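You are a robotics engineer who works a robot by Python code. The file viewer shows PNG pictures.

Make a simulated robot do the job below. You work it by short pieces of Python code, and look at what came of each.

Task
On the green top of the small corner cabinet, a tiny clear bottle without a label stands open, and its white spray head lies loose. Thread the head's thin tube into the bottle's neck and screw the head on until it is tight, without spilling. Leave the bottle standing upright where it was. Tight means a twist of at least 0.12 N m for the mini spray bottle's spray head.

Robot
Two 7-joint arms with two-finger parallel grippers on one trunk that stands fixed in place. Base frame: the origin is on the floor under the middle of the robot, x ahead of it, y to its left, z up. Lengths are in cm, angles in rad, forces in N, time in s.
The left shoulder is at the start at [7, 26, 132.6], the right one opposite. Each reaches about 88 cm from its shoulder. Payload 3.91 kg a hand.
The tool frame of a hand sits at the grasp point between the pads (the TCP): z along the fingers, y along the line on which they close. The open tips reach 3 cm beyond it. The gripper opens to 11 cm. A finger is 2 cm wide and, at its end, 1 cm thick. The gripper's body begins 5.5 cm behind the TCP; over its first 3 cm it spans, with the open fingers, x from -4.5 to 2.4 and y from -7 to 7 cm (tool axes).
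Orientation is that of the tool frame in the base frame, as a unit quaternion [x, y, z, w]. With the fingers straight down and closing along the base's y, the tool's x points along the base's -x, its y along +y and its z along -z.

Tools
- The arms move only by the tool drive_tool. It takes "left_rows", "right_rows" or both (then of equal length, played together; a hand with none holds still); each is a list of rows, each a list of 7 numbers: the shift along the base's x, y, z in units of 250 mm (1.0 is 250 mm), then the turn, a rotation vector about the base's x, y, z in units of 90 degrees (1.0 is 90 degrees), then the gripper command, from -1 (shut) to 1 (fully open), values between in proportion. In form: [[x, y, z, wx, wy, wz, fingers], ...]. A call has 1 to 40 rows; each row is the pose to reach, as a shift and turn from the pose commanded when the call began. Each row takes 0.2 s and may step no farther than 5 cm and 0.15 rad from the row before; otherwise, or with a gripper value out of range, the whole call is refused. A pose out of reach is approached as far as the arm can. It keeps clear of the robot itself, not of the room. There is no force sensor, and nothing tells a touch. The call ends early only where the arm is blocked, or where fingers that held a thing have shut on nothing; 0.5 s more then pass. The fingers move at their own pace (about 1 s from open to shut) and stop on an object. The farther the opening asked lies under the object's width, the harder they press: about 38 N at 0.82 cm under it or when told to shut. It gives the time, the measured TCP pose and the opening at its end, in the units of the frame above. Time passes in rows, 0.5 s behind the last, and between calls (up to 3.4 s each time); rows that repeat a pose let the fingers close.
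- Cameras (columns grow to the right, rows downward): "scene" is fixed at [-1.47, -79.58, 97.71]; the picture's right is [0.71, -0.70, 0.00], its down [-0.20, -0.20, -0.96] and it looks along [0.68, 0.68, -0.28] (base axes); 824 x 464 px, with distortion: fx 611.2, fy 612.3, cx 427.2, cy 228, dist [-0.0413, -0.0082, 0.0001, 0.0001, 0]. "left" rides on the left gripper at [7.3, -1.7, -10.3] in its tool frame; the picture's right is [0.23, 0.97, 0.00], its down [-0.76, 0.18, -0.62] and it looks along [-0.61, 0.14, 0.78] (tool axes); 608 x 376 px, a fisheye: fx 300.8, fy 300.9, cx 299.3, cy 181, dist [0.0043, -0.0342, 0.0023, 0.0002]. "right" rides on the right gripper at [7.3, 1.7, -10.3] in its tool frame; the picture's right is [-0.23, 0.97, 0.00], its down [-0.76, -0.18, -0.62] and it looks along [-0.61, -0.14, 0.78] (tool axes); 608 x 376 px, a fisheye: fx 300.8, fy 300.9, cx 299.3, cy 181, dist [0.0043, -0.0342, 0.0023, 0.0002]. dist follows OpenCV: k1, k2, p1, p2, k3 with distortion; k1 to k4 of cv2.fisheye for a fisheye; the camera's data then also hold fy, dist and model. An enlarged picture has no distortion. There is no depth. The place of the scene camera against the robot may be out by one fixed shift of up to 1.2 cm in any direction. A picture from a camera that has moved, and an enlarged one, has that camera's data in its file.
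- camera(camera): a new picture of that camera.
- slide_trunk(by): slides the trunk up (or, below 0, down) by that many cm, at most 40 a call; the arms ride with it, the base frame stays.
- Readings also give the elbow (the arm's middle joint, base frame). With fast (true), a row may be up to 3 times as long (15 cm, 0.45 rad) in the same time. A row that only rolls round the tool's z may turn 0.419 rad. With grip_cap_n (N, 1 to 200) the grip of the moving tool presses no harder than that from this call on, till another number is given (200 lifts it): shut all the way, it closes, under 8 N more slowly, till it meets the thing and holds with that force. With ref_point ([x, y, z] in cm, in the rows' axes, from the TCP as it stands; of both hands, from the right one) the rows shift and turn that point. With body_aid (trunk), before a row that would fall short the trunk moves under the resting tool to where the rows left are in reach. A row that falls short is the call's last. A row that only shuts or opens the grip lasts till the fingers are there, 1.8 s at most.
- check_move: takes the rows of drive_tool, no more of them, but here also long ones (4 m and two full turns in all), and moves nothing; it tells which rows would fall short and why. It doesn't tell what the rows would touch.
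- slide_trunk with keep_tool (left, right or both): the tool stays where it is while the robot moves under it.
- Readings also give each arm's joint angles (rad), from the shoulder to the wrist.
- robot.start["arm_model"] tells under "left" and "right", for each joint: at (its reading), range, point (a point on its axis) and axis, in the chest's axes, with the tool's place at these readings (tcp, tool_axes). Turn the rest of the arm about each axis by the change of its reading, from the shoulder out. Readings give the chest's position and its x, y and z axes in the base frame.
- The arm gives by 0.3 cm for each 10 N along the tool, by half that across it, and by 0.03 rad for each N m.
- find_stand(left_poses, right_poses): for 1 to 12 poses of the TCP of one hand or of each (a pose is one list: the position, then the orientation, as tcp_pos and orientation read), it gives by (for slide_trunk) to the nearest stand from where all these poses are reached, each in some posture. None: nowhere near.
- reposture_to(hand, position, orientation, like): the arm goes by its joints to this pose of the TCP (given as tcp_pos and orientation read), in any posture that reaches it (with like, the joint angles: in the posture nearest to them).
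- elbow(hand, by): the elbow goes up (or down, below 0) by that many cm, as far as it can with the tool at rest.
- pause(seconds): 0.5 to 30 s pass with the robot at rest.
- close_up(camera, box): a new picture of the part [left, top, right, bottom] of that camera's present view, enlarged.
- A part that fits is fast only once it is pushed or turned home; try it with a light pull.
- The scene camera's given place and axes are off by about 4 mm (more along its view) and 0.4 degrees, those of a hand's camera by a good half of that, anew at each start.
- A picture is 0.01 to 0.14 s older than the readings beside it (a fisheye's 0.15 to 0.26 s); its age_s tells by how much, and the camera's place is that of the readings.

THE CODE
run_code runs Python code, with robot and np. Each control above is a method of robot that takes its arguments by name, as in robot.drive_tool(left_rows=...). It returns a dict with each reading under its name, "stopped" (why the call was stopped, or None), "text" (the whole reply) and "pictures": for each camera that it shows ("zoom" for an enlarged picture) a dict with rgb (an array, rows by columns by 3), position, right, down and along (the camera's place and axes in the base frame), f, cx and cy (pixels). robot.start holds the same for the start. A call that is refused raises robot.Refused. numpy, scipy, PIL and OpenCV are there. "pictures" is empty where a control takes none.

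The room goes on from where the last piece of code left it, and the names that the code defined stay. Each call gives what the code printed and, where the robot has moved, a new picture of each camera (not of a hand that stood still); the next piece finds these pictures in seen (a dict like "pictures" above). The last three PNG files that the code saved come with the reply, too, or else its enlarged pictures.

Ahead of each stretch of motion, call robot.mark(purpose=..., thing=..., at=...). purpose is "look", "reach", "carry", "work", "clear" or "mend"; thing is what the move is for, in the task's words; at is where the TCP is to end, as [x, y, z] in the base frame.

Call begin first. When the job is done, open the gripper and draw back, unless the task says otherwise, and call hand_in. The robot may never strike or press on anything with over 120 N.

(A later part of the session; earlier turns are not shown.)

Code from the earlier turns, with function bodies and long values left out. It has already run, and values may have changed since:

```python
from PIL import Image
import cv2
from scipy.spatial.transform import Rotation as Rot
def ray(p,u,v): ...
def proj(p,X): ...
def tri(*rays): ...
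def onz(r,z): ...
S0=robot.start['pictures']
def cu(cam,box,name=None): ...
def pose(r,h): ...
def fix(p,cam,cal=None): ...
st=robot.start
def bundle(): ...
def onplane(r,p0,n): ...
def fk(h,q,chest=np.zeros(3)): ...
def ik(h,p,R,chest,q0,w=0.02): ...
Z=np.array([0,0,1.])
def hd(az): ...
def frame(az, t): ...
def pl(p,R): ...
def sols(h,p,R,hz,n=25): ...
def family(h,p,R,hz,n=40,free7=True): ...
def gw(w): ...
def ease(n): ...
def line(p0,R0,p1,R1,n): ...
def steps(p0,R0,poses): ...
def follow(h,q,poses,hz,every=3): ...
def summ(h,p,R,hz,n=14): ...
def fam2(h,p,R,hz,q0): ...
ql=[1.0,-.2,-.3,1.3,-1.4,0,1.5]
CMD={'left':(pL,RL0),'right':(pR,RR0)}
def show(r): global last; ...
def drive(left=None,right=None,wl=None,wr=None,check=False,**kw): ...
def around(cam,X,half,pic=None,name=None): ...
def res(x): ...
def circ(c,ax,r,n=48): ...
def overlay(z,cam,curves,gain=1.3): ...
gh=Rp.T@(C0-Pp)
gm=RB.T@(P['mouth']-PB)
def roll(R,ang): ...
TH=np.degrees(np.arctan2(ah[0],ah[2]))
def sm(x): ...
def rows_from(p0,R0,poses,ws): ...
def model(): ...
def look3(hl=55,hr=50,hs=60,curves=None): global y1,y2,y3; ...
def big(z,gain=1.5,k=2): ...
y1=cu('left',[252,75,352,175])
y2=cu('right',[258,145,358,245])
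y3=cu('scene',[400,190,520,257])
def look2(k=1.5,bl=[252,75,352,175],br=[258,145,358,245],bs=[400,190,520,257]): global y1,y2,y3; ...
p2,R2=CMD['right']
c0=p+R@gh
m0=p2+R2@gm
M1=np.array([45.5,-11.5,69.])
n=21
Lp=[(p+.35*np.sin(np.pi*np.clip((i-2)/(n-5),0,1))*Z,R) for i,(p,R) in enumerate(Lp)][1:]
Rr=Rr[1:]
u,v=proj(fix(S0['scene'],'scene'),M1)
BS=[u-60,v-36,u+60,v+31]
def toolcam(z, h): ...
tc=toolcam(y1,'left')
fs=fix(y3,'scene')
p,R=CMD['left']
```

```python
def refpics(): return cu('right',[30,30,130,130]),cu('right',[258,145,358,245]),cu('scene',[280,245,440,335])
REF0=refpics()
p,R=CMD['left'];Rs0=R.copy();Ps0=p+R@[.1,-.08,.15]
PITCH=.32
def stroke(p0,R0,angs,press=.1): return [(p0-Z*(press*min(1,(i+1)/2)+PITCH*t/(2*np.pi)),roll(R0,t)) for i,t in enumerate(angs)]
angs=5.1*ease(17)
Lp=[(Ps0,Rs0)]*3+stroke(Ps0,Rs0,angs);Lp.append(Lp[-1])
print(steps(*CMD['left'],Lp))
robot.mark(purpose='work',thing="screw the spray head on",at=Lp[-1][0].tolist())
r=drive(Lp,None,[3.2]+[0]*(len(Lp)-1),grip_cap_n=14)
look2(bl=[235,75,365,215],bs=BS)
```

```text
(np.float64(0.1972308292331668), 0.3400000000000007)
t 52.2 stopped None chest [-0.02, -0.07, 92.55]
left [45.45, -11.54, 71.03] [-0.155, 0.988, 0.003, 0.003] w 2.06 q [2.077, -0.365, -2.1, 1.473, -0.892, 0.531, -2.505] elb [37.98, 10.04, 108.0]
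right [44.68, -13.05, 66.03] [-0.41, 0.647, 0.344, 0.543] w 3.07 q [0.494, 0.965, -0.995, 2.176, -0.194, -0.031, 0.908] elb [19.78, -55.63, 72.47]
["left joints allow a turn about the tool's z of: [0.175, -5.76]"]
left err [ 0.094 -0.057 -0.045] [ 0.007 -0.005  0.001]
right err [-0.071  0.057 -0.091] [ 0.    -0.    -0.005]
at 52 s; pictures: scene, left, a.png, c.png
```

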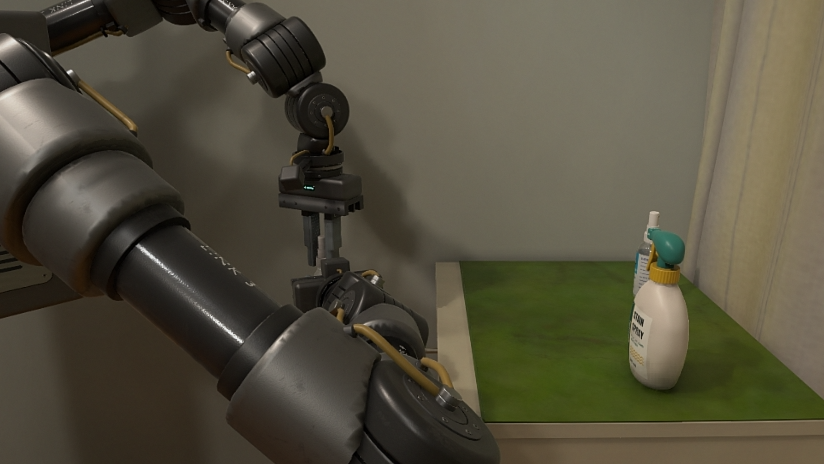

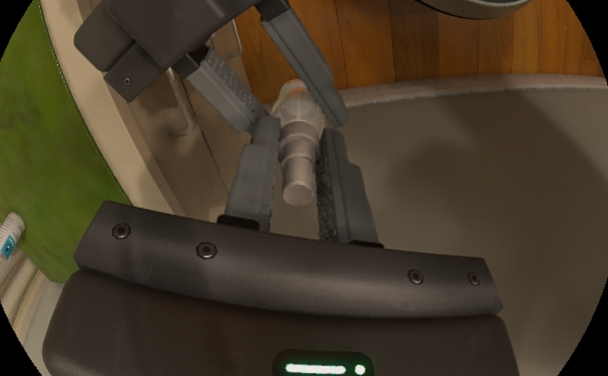

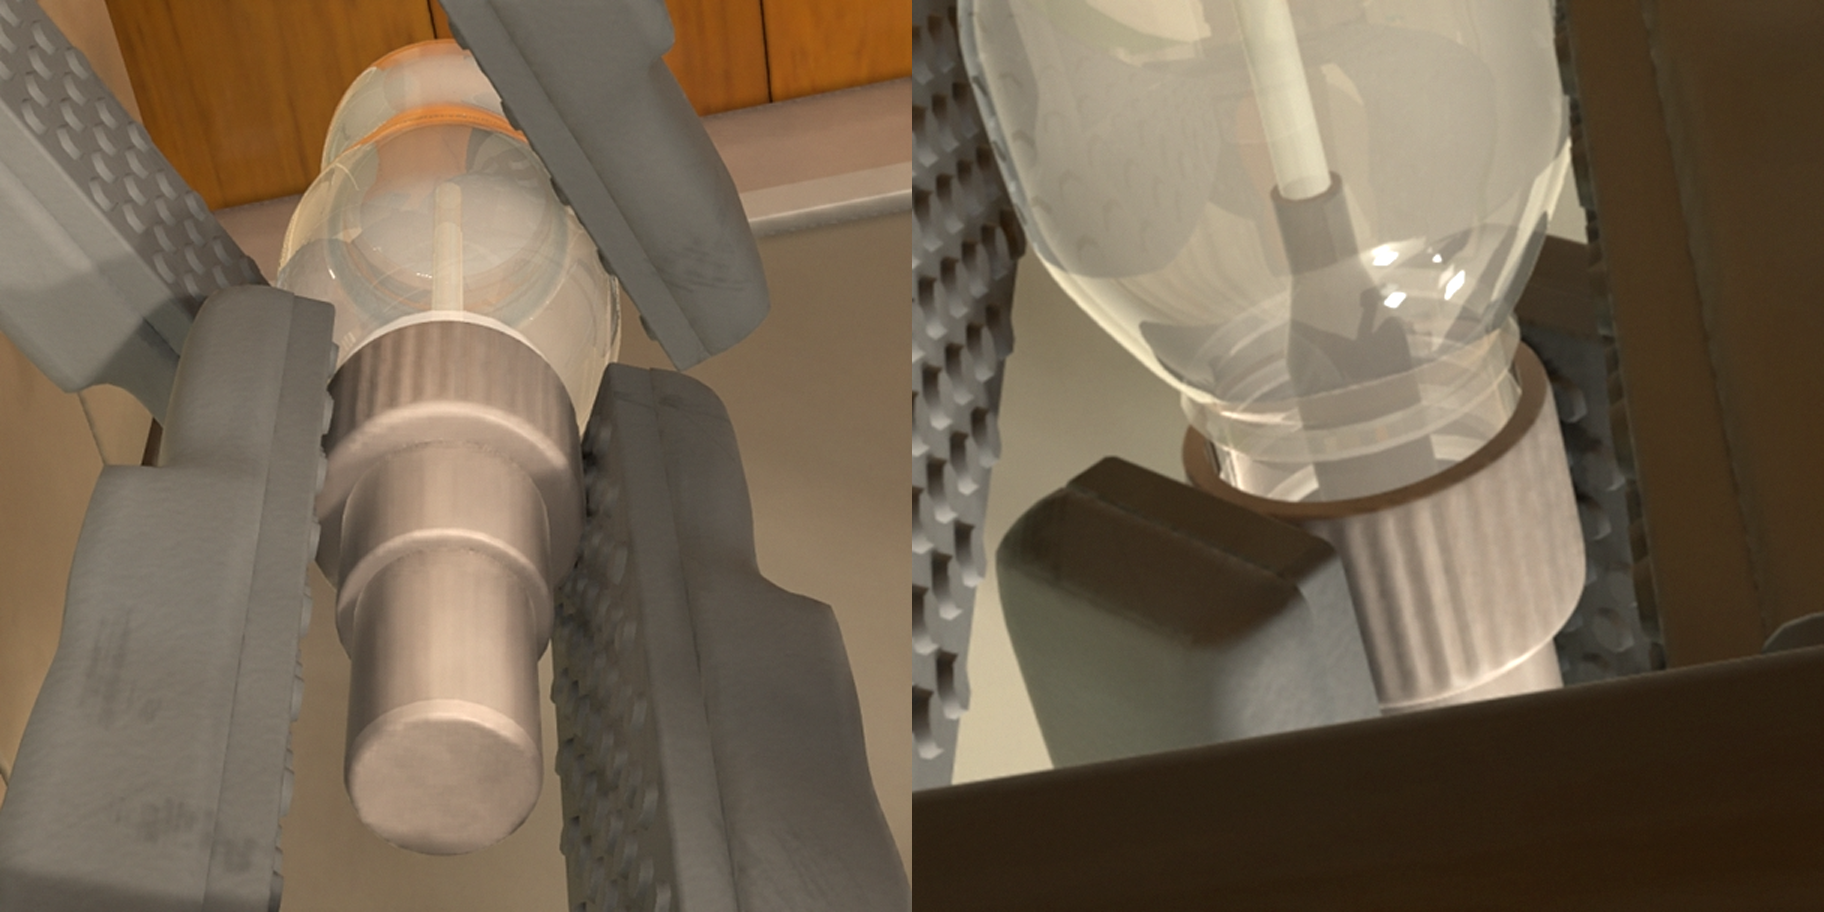

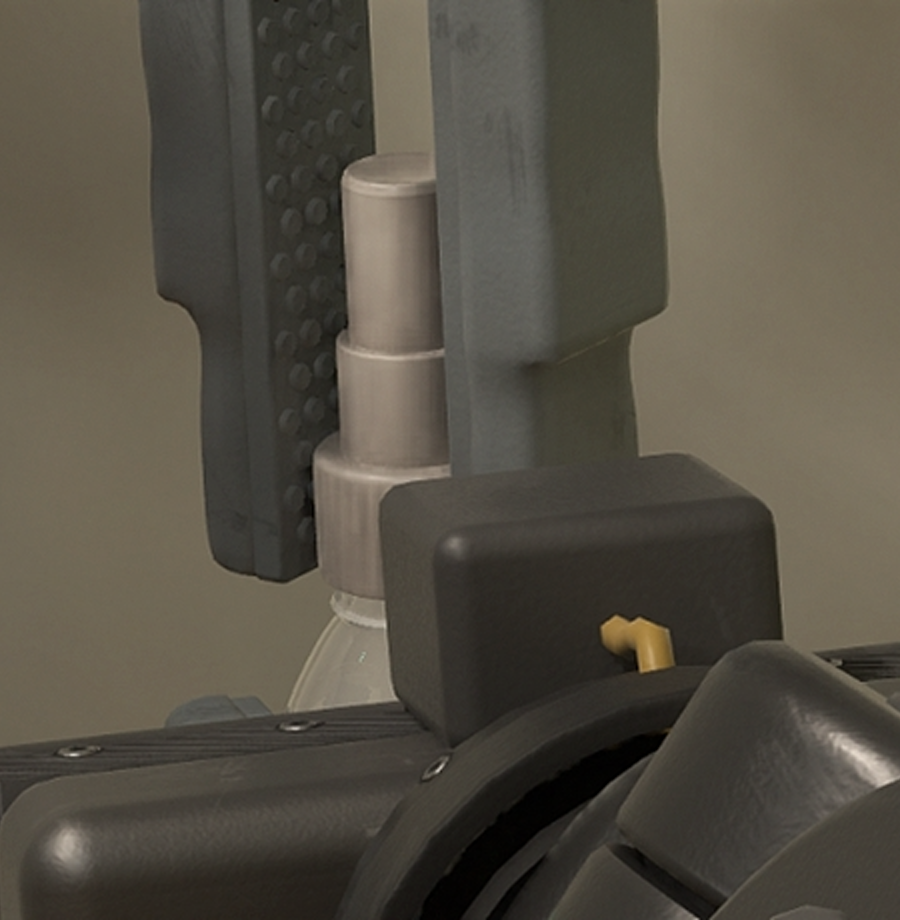

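```python
def shift(z0,z1,box=None):
    g0=cv2.cvtColor(z0['rgb'],cv2.COLOR_RGB2GRAY).astype(np.float32);g1=cv2.cvtColor(z1['rgb'],cv2.COLOR_RGB2GRAY).astype(np.float32)
    if box: l,t,r_,b=box;g0=g0[t:b,l:r_];g1=g1[t:b,l:r_]
    def edge(g):
        g=cv2.GaussianBlur(g,(0,0),2);return cv2.GaussianBlur(np.hypot(cv2.Sobel(g,-1,1,0),cv2.Sobel(g,-1,0,1)),(0,0),2)
    cc,W=cv2.findTransformECC(edge(g0),edge(g1),np.eye(2,3,dtype=np.float32),cv2.MOTION_TRANSLATION,(3,200,1e-6))
    return W[:,2],round(cc,3)
REF1=refpics();print(shift(REF0[0],REF1[0]),REF0[0]['f'],REF0[0]['cx'],REF0[0]['cy'])
Image.fromarray(np.hstack([big(REF0[0],1.6,1),big(REF1[0],1.6,1)])).save('a.png')
Image.fromarray(big(robot.camera(camera='right')['pictures']['right'],1.8,2)).save('b.png')
```

```text
(array([2.006, 0.838], dtype=float32), 0.981) 653.7 1026.3 654.4
at 52 s; pictures: a.png, b.png
```

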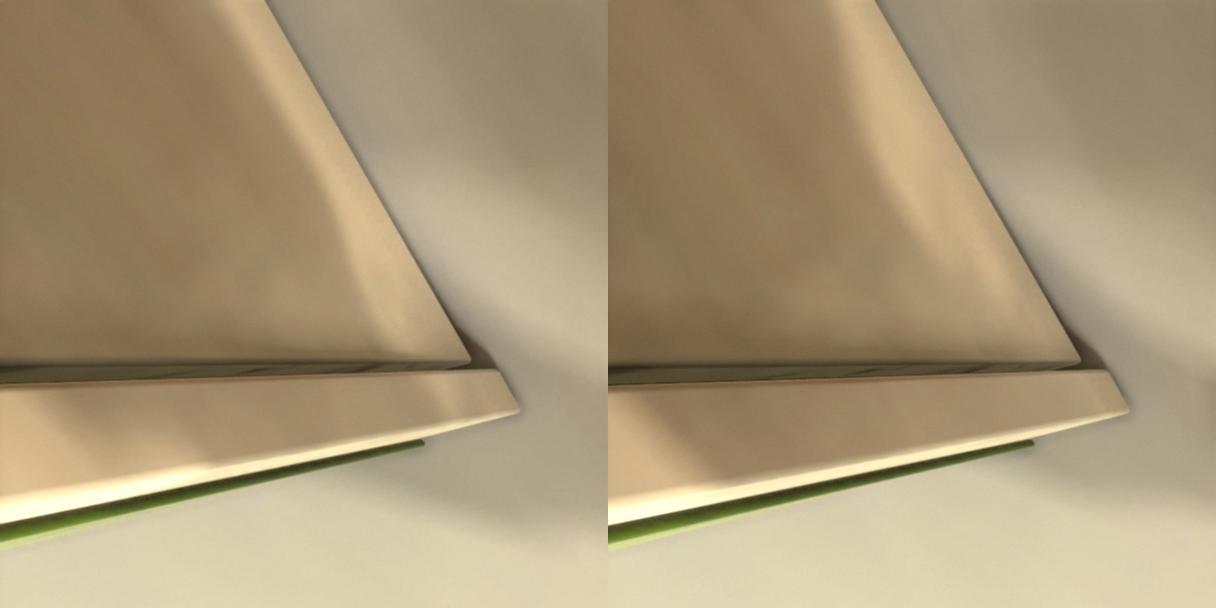

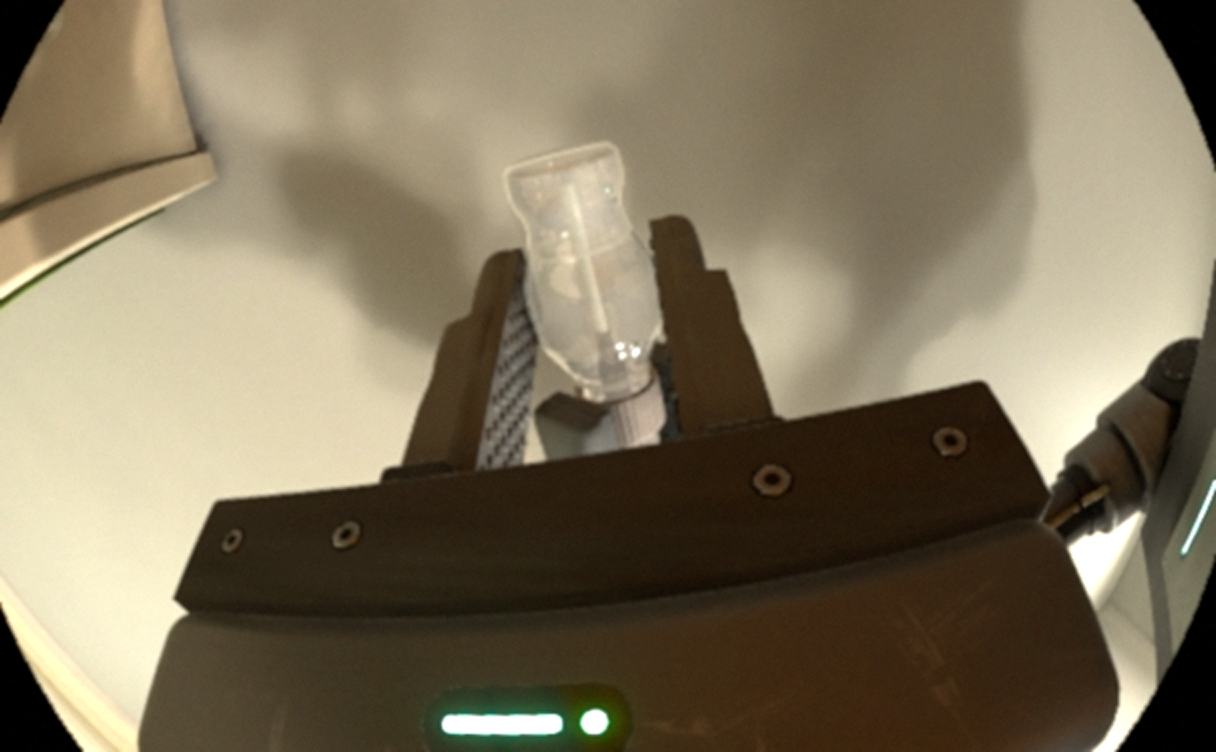

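```python
p,R=CMD['left']
back=[(p+.08*s*Z,roll(R,-4.0*s)) for s in ease(12)]
Lp=[(p,R)]+back+[back[-1]]*2
print(steps(p,R,Lp))
robot.mark(purpose='work',thing="grip the spray head anew for the next turn",at=Lp[-1][0].tolist())
r=drive(Lp,None,[3.6]*13+[0]*2)
look2(bl=[235,75,365,215],bs=BS);Y1a=y1;Y2a=y2;REF2=refpics();print(shift(REF0[0],REF2[0]))
```

```text
(np.float64(0.008000000000009777), 0.4000000000000003)
t 57.6 stopped None chest [-0.01, -0.07, 92.54]
left [45.37, -11.38, 71.18] [0.834, 0.552, 0.002, 0.001] w 2.11 q [1.901, -0.312, -1.847, 1.403, -1.248, 0.367, 1.33] elb [40.43, 11.4, 103.09]
right [44.66, -12.99, 66.06] [-0.41, 0.646, 0.344, 0.544] w 3.07 q [0.496, 0.963, -0.995, 2.176, -0.197, -0.033, 0.908] elb [19.74, -55.66, 72.37]
["left joints allow a turn about the tool's z of: [1.745, -1.745]"]
left err [0.014 0.103 0.025] [ 0.001 -0.004  0.   ]
right err [-0.091  0.117 -0.061] [ 0.002 -0.003 -0.005]
(array([-2.531, -1.298], dtype=float32), 0.984)
at 58 s; pictures: scene, left, a.png, c.png
```

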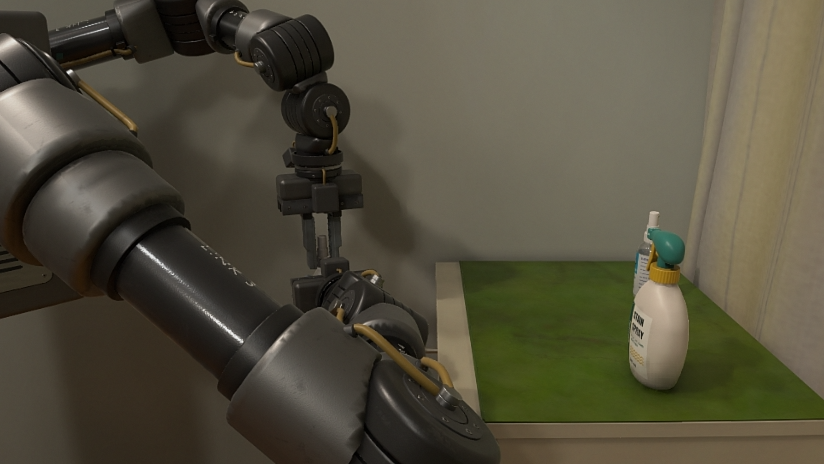

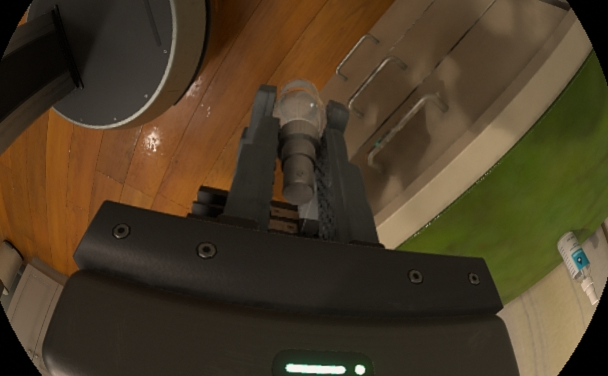

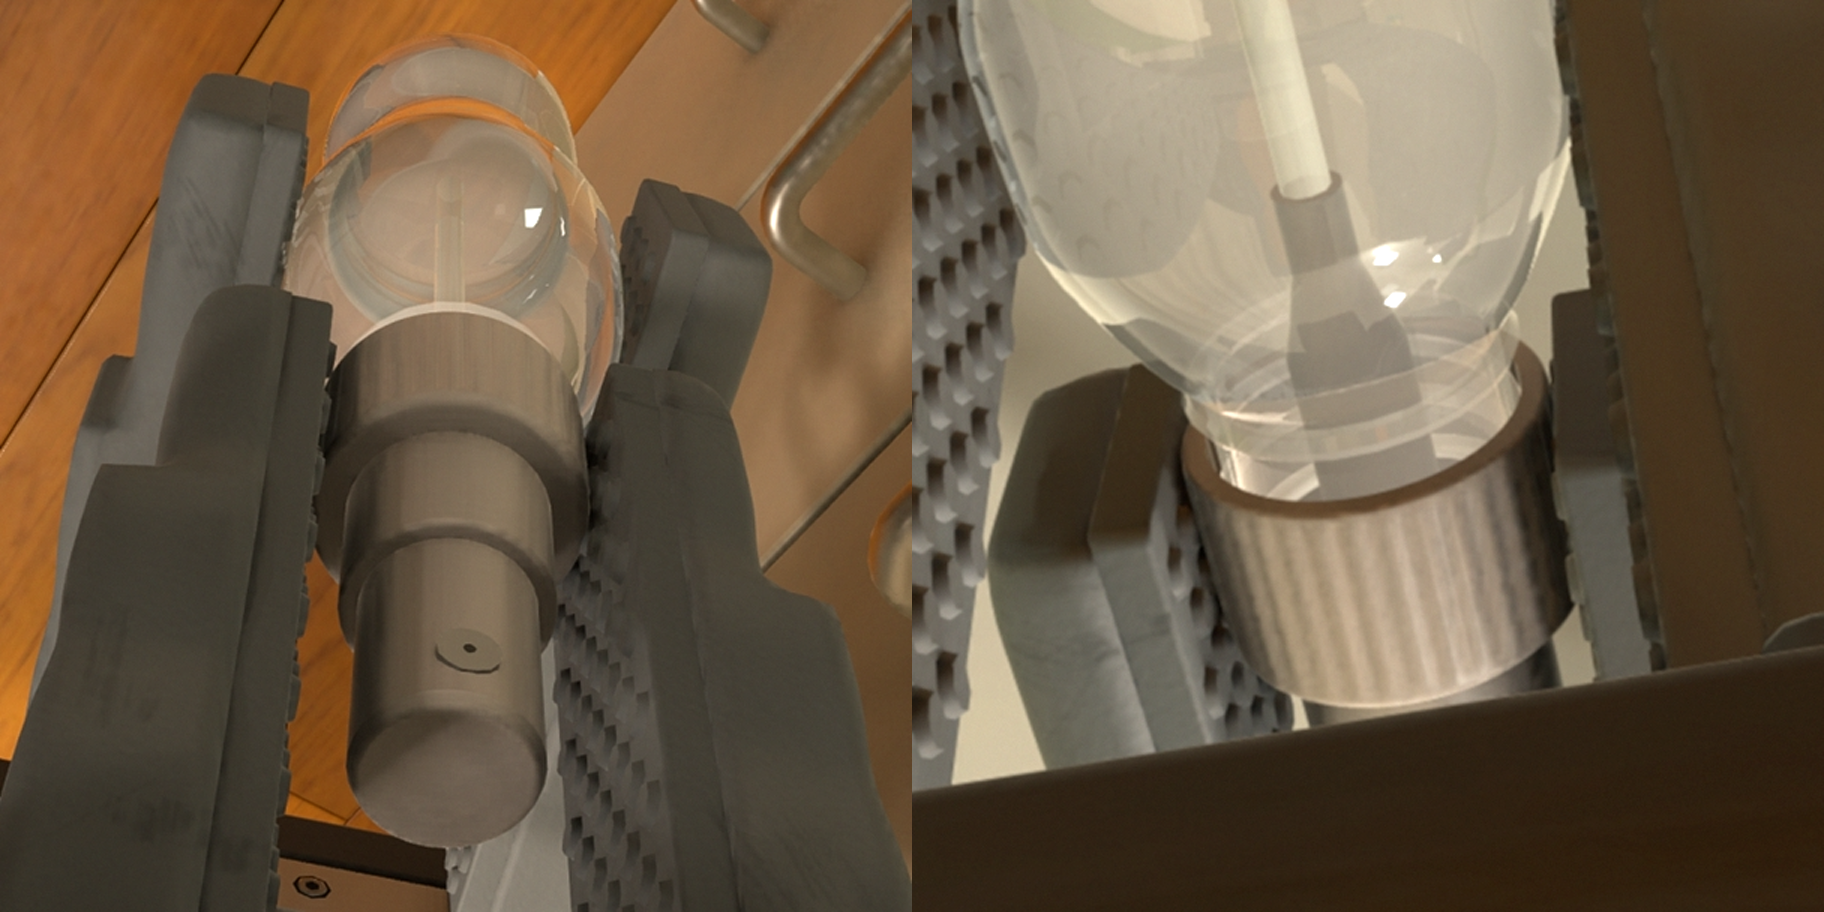

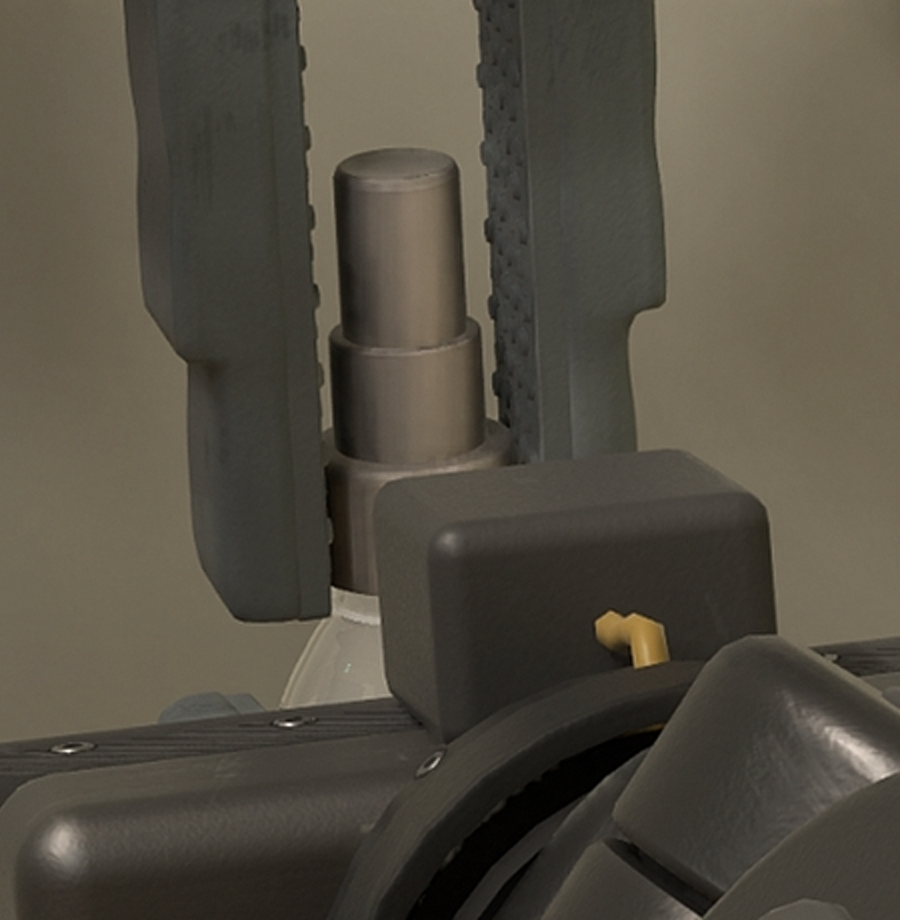

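```python
Ps1,Rs1=CMD['left']
Lp=stroke(Ps1,Rs1,1.95*ease(8),press=.05);Lp.append(Lp[-1])
robot.mark(purpose='work',thing="screw the spray head on",at=Lp[-1][0].tolist())
r=drive(Lp,None,0)
look2(bl=[235,75,365,215],bs=BS);REF3=refpics();print(shift(REF0[0],REF3[0]))
```

```text
t 59.7 stopped None chest [0.01, -0.07, 92.6]
left [45.33, -11.55, 70.97] [0.924, -0.382, 0.0, -0.004] w 2.11 q [2.046, -0.356, -2.056, 1.463, -0.96, 0.506, -0.49] elb [38.2, 9.95, 106.85]
right [44.77, -13.03, 65.99] [-0.41, 0.647, 0.345, 0.543] w 3.07 q [0.492, 0.965, -0.995, 2.176, -0.194, -0.03, 0.909] elb [19.65, -55.47, 72.71]
["left joints allow a turn about the tool's z of: [0.349, -3.665]"]
left err [-0.026 -0.067 -0.036] [ 0.007 -0.003 -0.003]
right err [ 0.019  0.077 -0.131] [ 0.001  0.001 -0.004]
(array([ 0.896, -1.322], dtype=float32), 0.989)
at 60 s; pictures: scene, left, a.png, c.png
```

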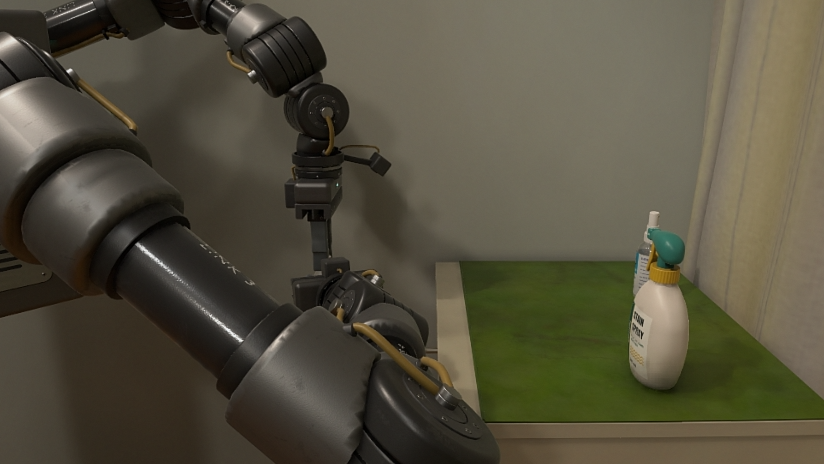

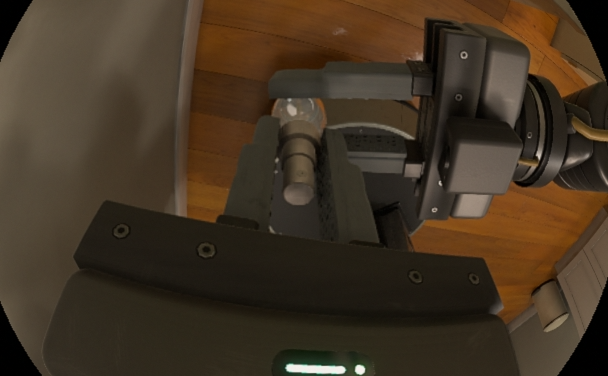

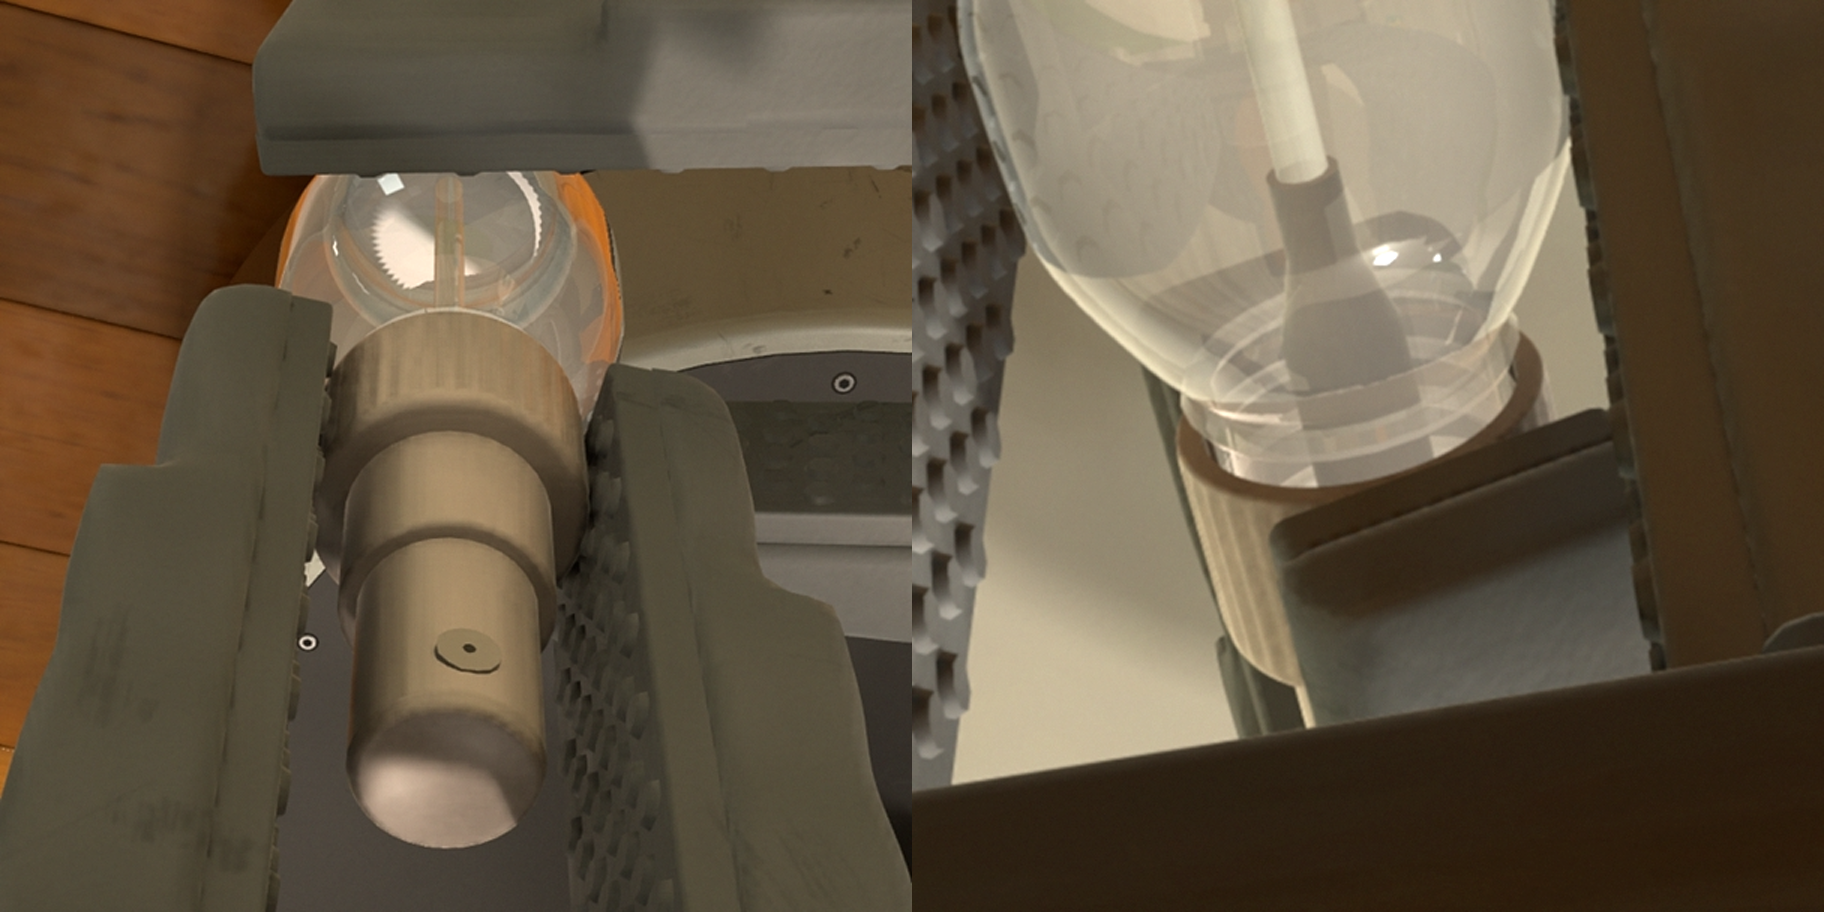

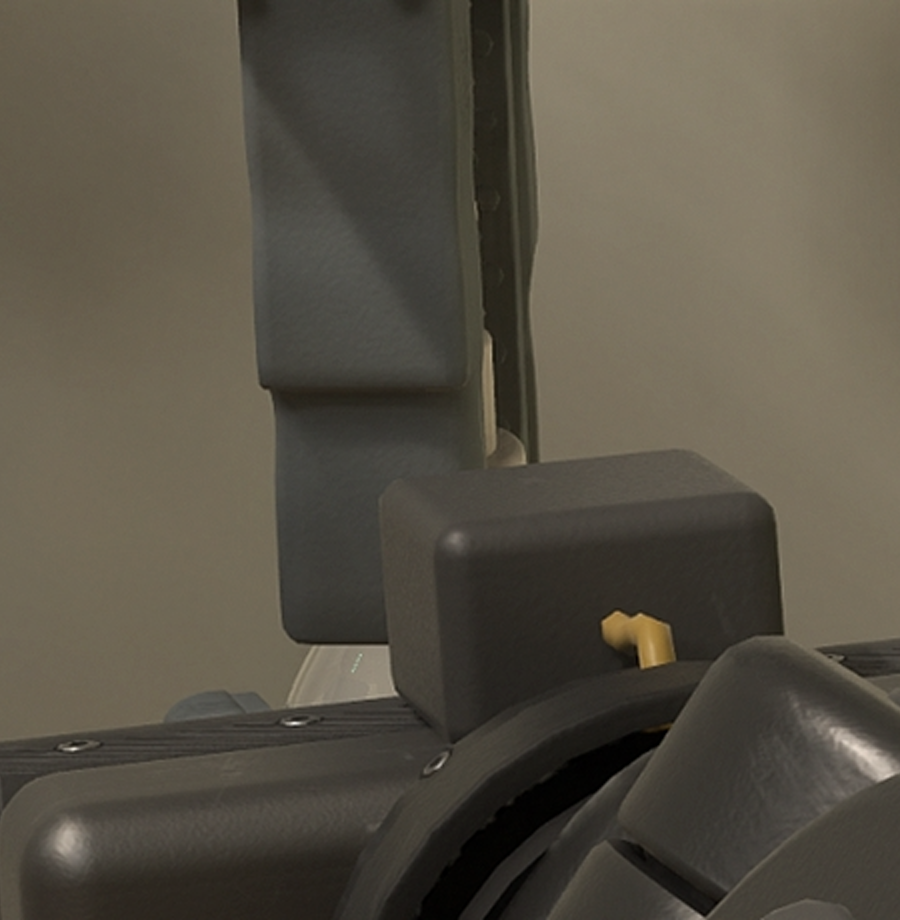

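```python
p,R=CMD['left']
Lp=stroke(p,R,1.3*ease(7),press=0);Lp.append(Lp[-1])
if drive(Lp,None,0,check=True):
    robot.mark(purpose='work',thing="screw the spray head on",at=Lp[-1][0].tolist())
    r=drive(Lp,None,0)
look2(bl=[235,75,365,215],bs=BS);REF4=refpics();print(shift(REF0[0],REF4[0]))
```

```text
every row is in reach
t 61.4 stopped None chest [-0.04, -0.09, 92.57]
left [45.37, -11.55, 70.92] [-0.505, 0.863, 0.002, 0.002] w 2.11 q [2.068, -0.367, -2.093, 1.47, -0.908, 0.525, -1.766] elb [38.11, 9.81, 107.65]
right [44.63, -12.99, 66.06] [-0.41, 0.646, 0.345, 0.544] w 3.07 q [0.492, 0.967, -0.995, 2.176, -0.194, -0.03, 0.908] elb [19.8, -56.08, 72.54]
["left joints allow a turn about the tool's z of: [0.175, -4.887]"]
left err [ 0.014 -0.067 -0.02 ] [ 0.005 -0.001 -0.002]
right err [-0.121  0.117 -0.061] [ 0.003 -0.002 -0.004]
(array([1.243, 0.408], dtype=float32), 0.966)
at 61 s; pictures: scene, left, a.png, c.png
```

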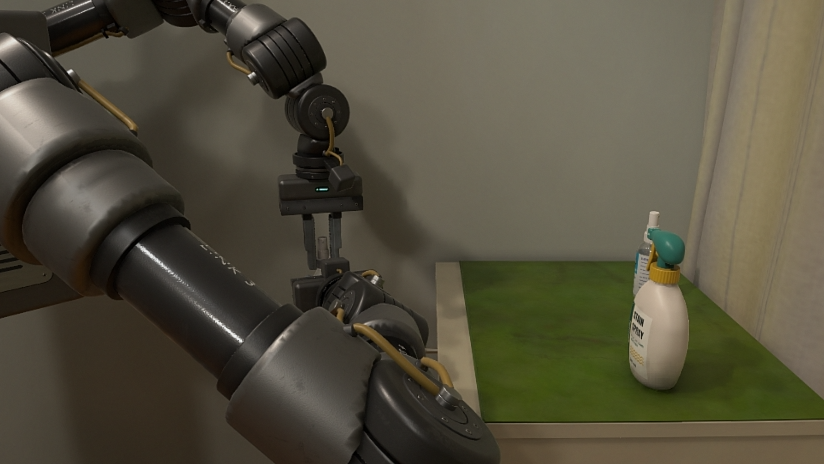

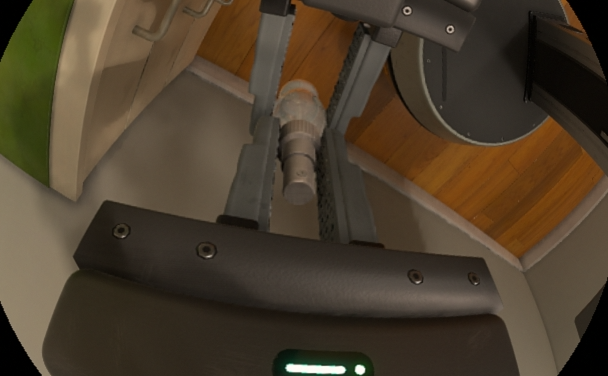

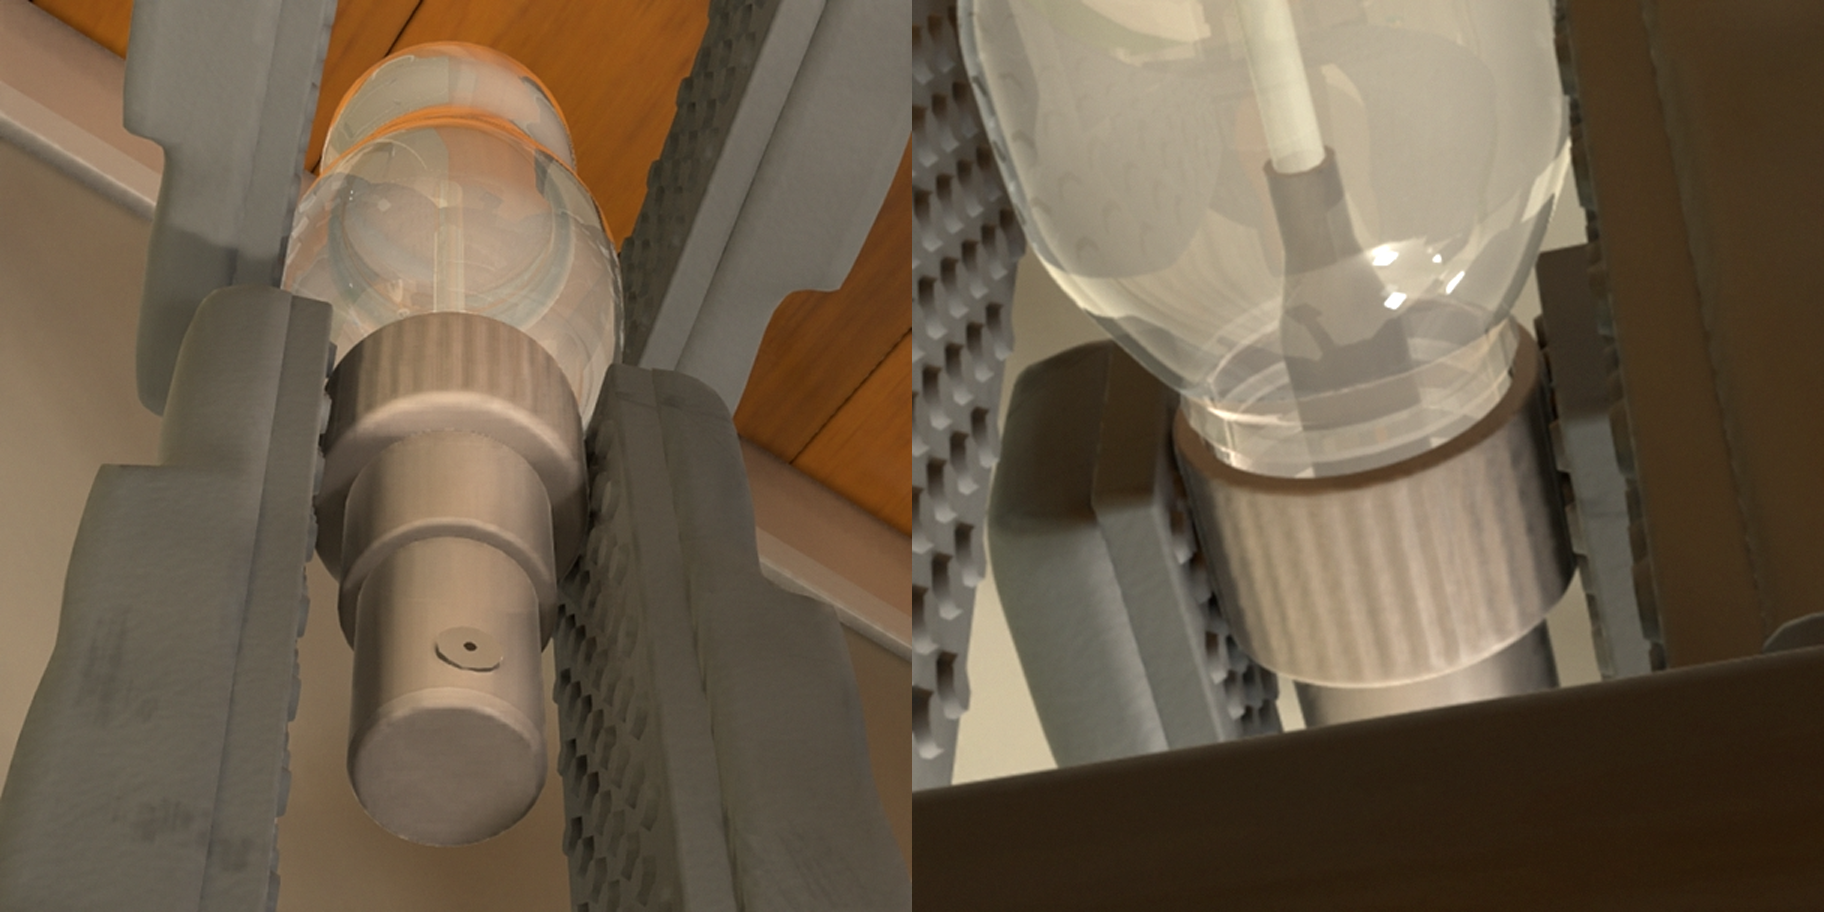

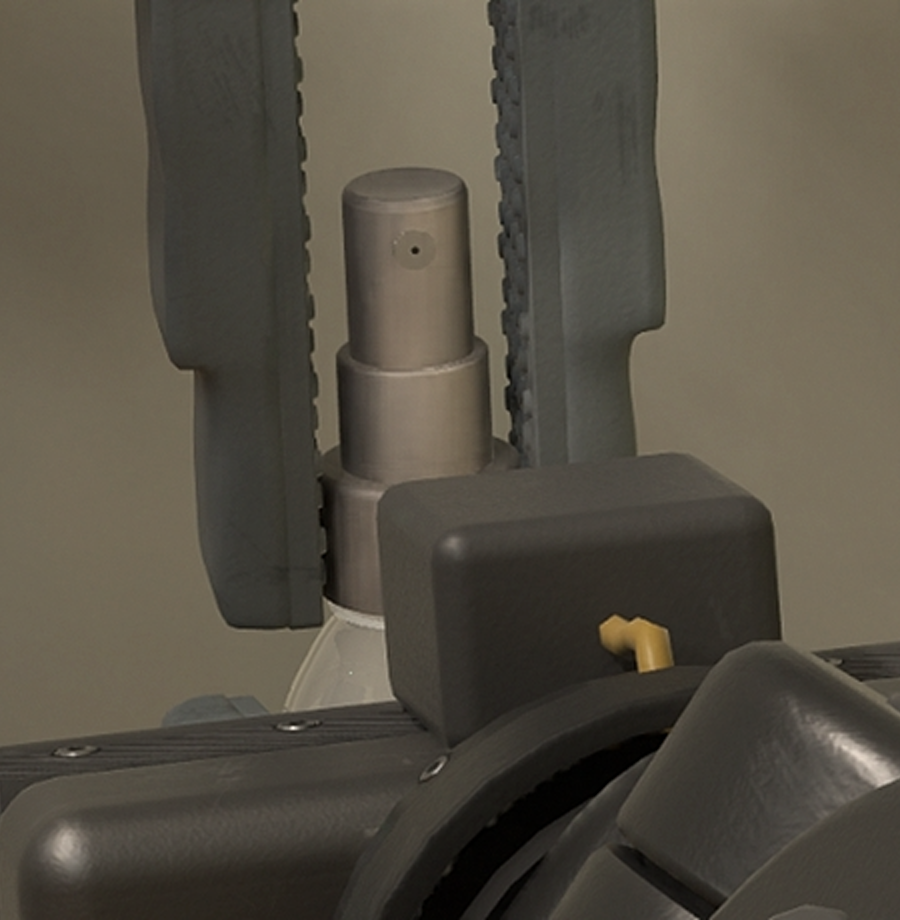

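```python
p,R=CMD['left']
Lp=stroke(p,R,1.1*ease(7),press=0);Lp.append(Lp[-1])
if drive(Lp,None,0,check=True):
    robot.mark(purpose='work',thing="screw the spray head tight",at=Lp[-1][0].tolist())
    r=drive(Lp,None,0)
look2(bl=[235,75,365,215],bs=BS);REF5=refpics();print(shift(REF0[0],REF5[0]))
```

```text
every row is in reach
t 63.9 stopped None chest [-0.03, -0.09, 92.49]
left [45.26, -11.43, 70.94] [0.017, 1.0, 0.003, -0.002] w 2.04 q [2.087, -0.374, -2.126, 1.478, -0.855, 0.541, -2.833] elb [37.69, 9.75, 108.25]
right [44.69, -12.96, 66.08] [-0.412, 0.647, 0.344, 0.542] w 3.07 q [0.497, 0.963, -0.997, 2.173, -0.199, -0.03, 0.908] elb [19.97, -55.84, 72.6]
["left joints allow a turn about the tool's z of: [0.0, -6.109]"]
left err [-0.096  0.053  0.056] [0.006 0.004 0.005]
right err [-0.061  0.147 -0.041] [-0.003 -0.    -0.002]
(array([-0.793,  0.028], dtype=float32), 0.984)
at 64 s; pictures: scene, left, a.png, c.png
```

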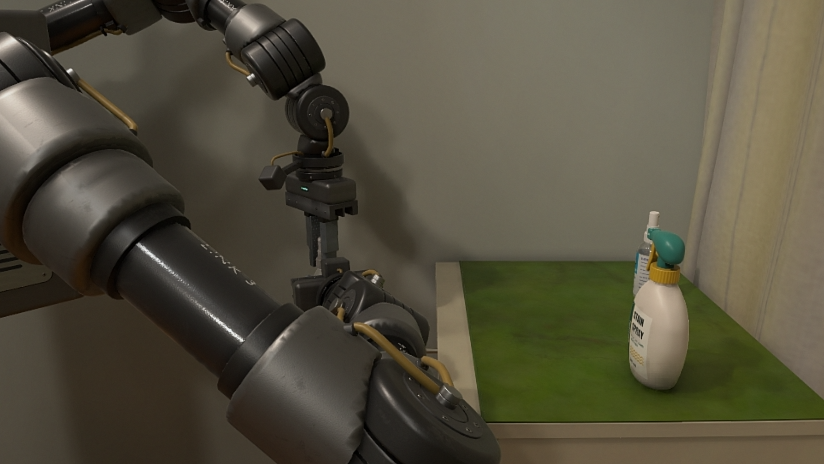

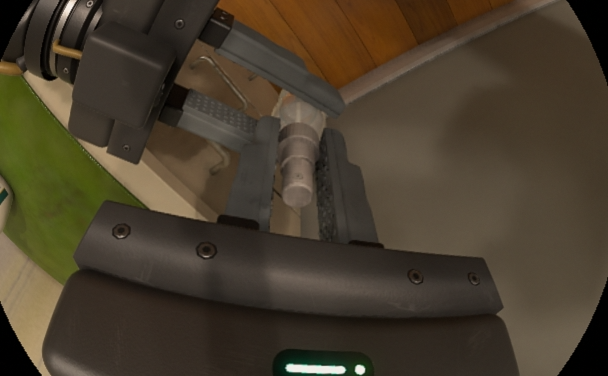

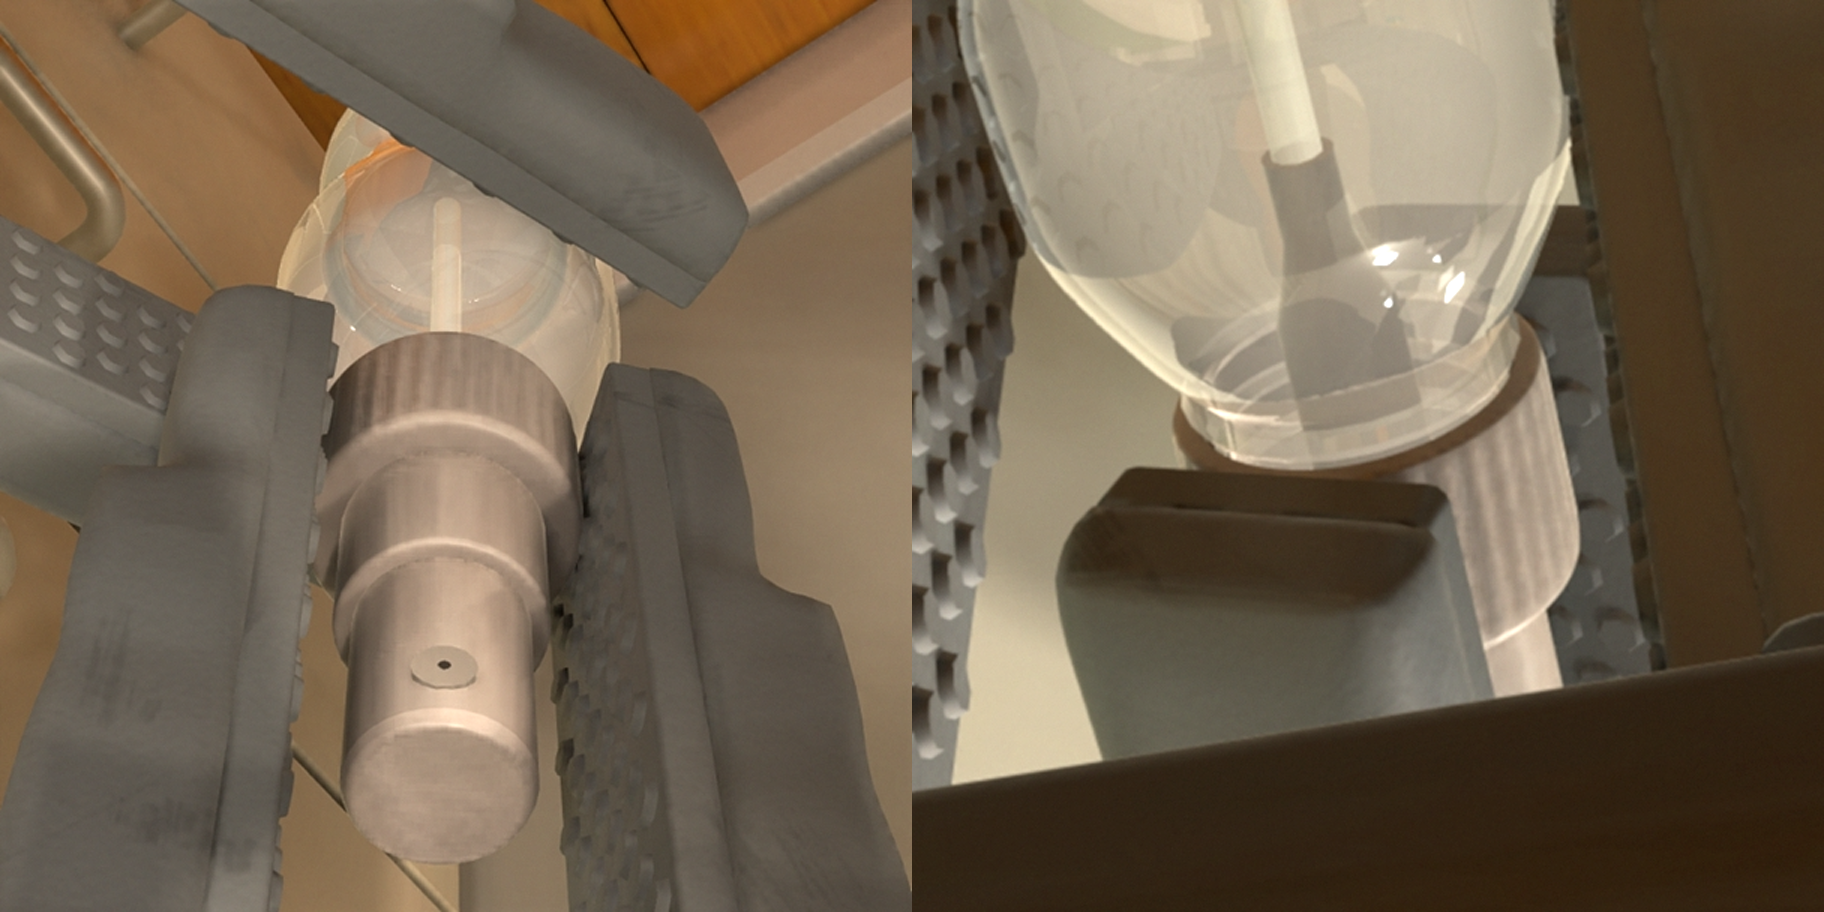

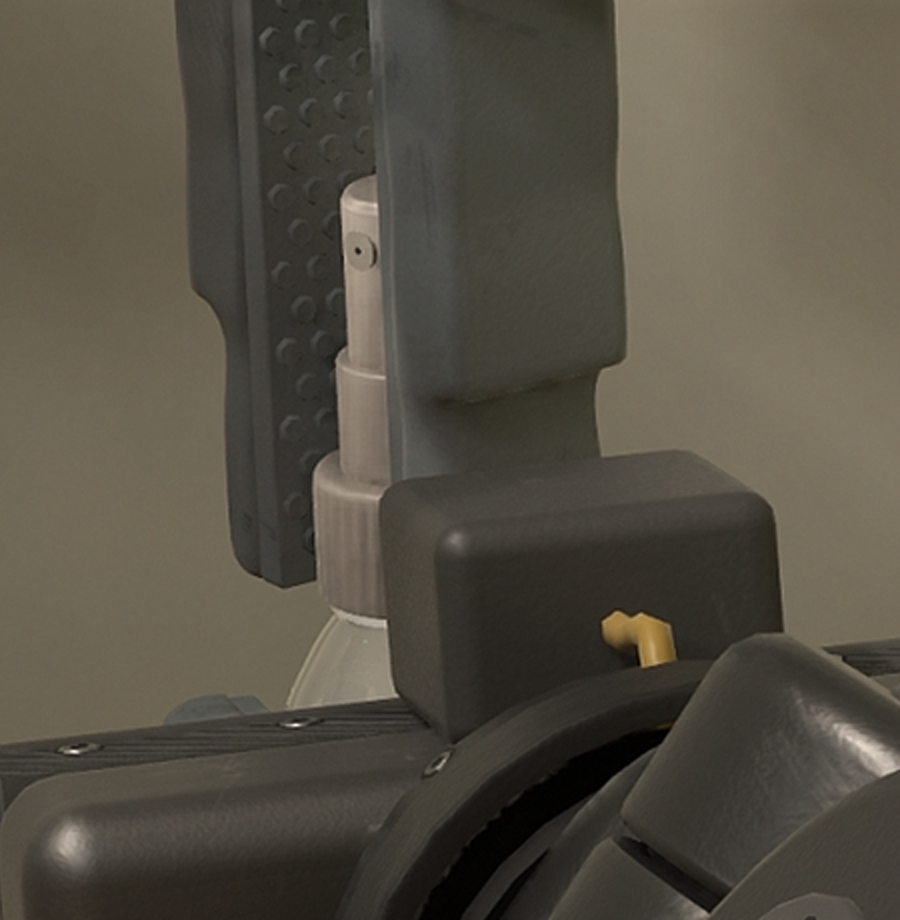

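```python
Y1b=y1;Y2b=y2
p,R=CMD['left'];p2,R2=CMD['right'];axp=p*[1,1,0]+p2[2]*Z
ss=[0,0]+list(ease(6))+[1]
Lp=[(p,roll(R,.08*s)) for s in ss]
Rr=[]
for s in ss:
    Q=Rot.from_rotvec([0,0,.27*s]).as_matrix();Rr.append((axp+Q@(p2-axp),Q@R2))
print('camR',Rr[-1][0]+Rr[-1][1]@[8,1.9,-11.3],'wrist',Rr[-1][0]-19*Rr[-1][1][:,2])
if drive(Lp,Rr,0,0,check=True):
    robot.mark(purpose='work',thing="screw the spray head tight",at=Lp[-1][0].tolist())
    r=drive(Lp,Rr,0,0,grip_cap_n=20)
look2(bl=[235,75,365,215],bs=BS)
```

```text
camR [ 41.26  -25.239  60.204] wrist [ 42.108 -31.662  69.42 ]
every row is in reach
t 66.0 stopped None chest [0.03, -0.05, 92.55]
left [45.29, -11.48, 70.93] [0.055, 0.998, -0.002, 0.001] w 2.02 q [2.075, -0.363, -2.105, 1.48, -0.878, 0.525, -2.922] elb [37.89, 9.91, 107.86]
right [45.27, -12.97, 66.06] [-0.495, 0.586, 0.411, 0.492] w 3.09 q [0.648, 0.942, -1.025, 2.014, -0.401, 0.297, 0.906] elb [23.08, -55.01, 74.04]
["left joints allow a turn about the tool's z of: [0.0, -6.109]", "right joints allow a turn about the tool's z of: [2.094, -4.014]"]
left err [-0.066  0.003  0.046] [-0.004 -0.002  0.009]
right err [ 0.064  0.239 -0.061] [-0.005 -0.005 -0.006]
at 66 s; pictures: scene, right, left, a.png, c.png
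```

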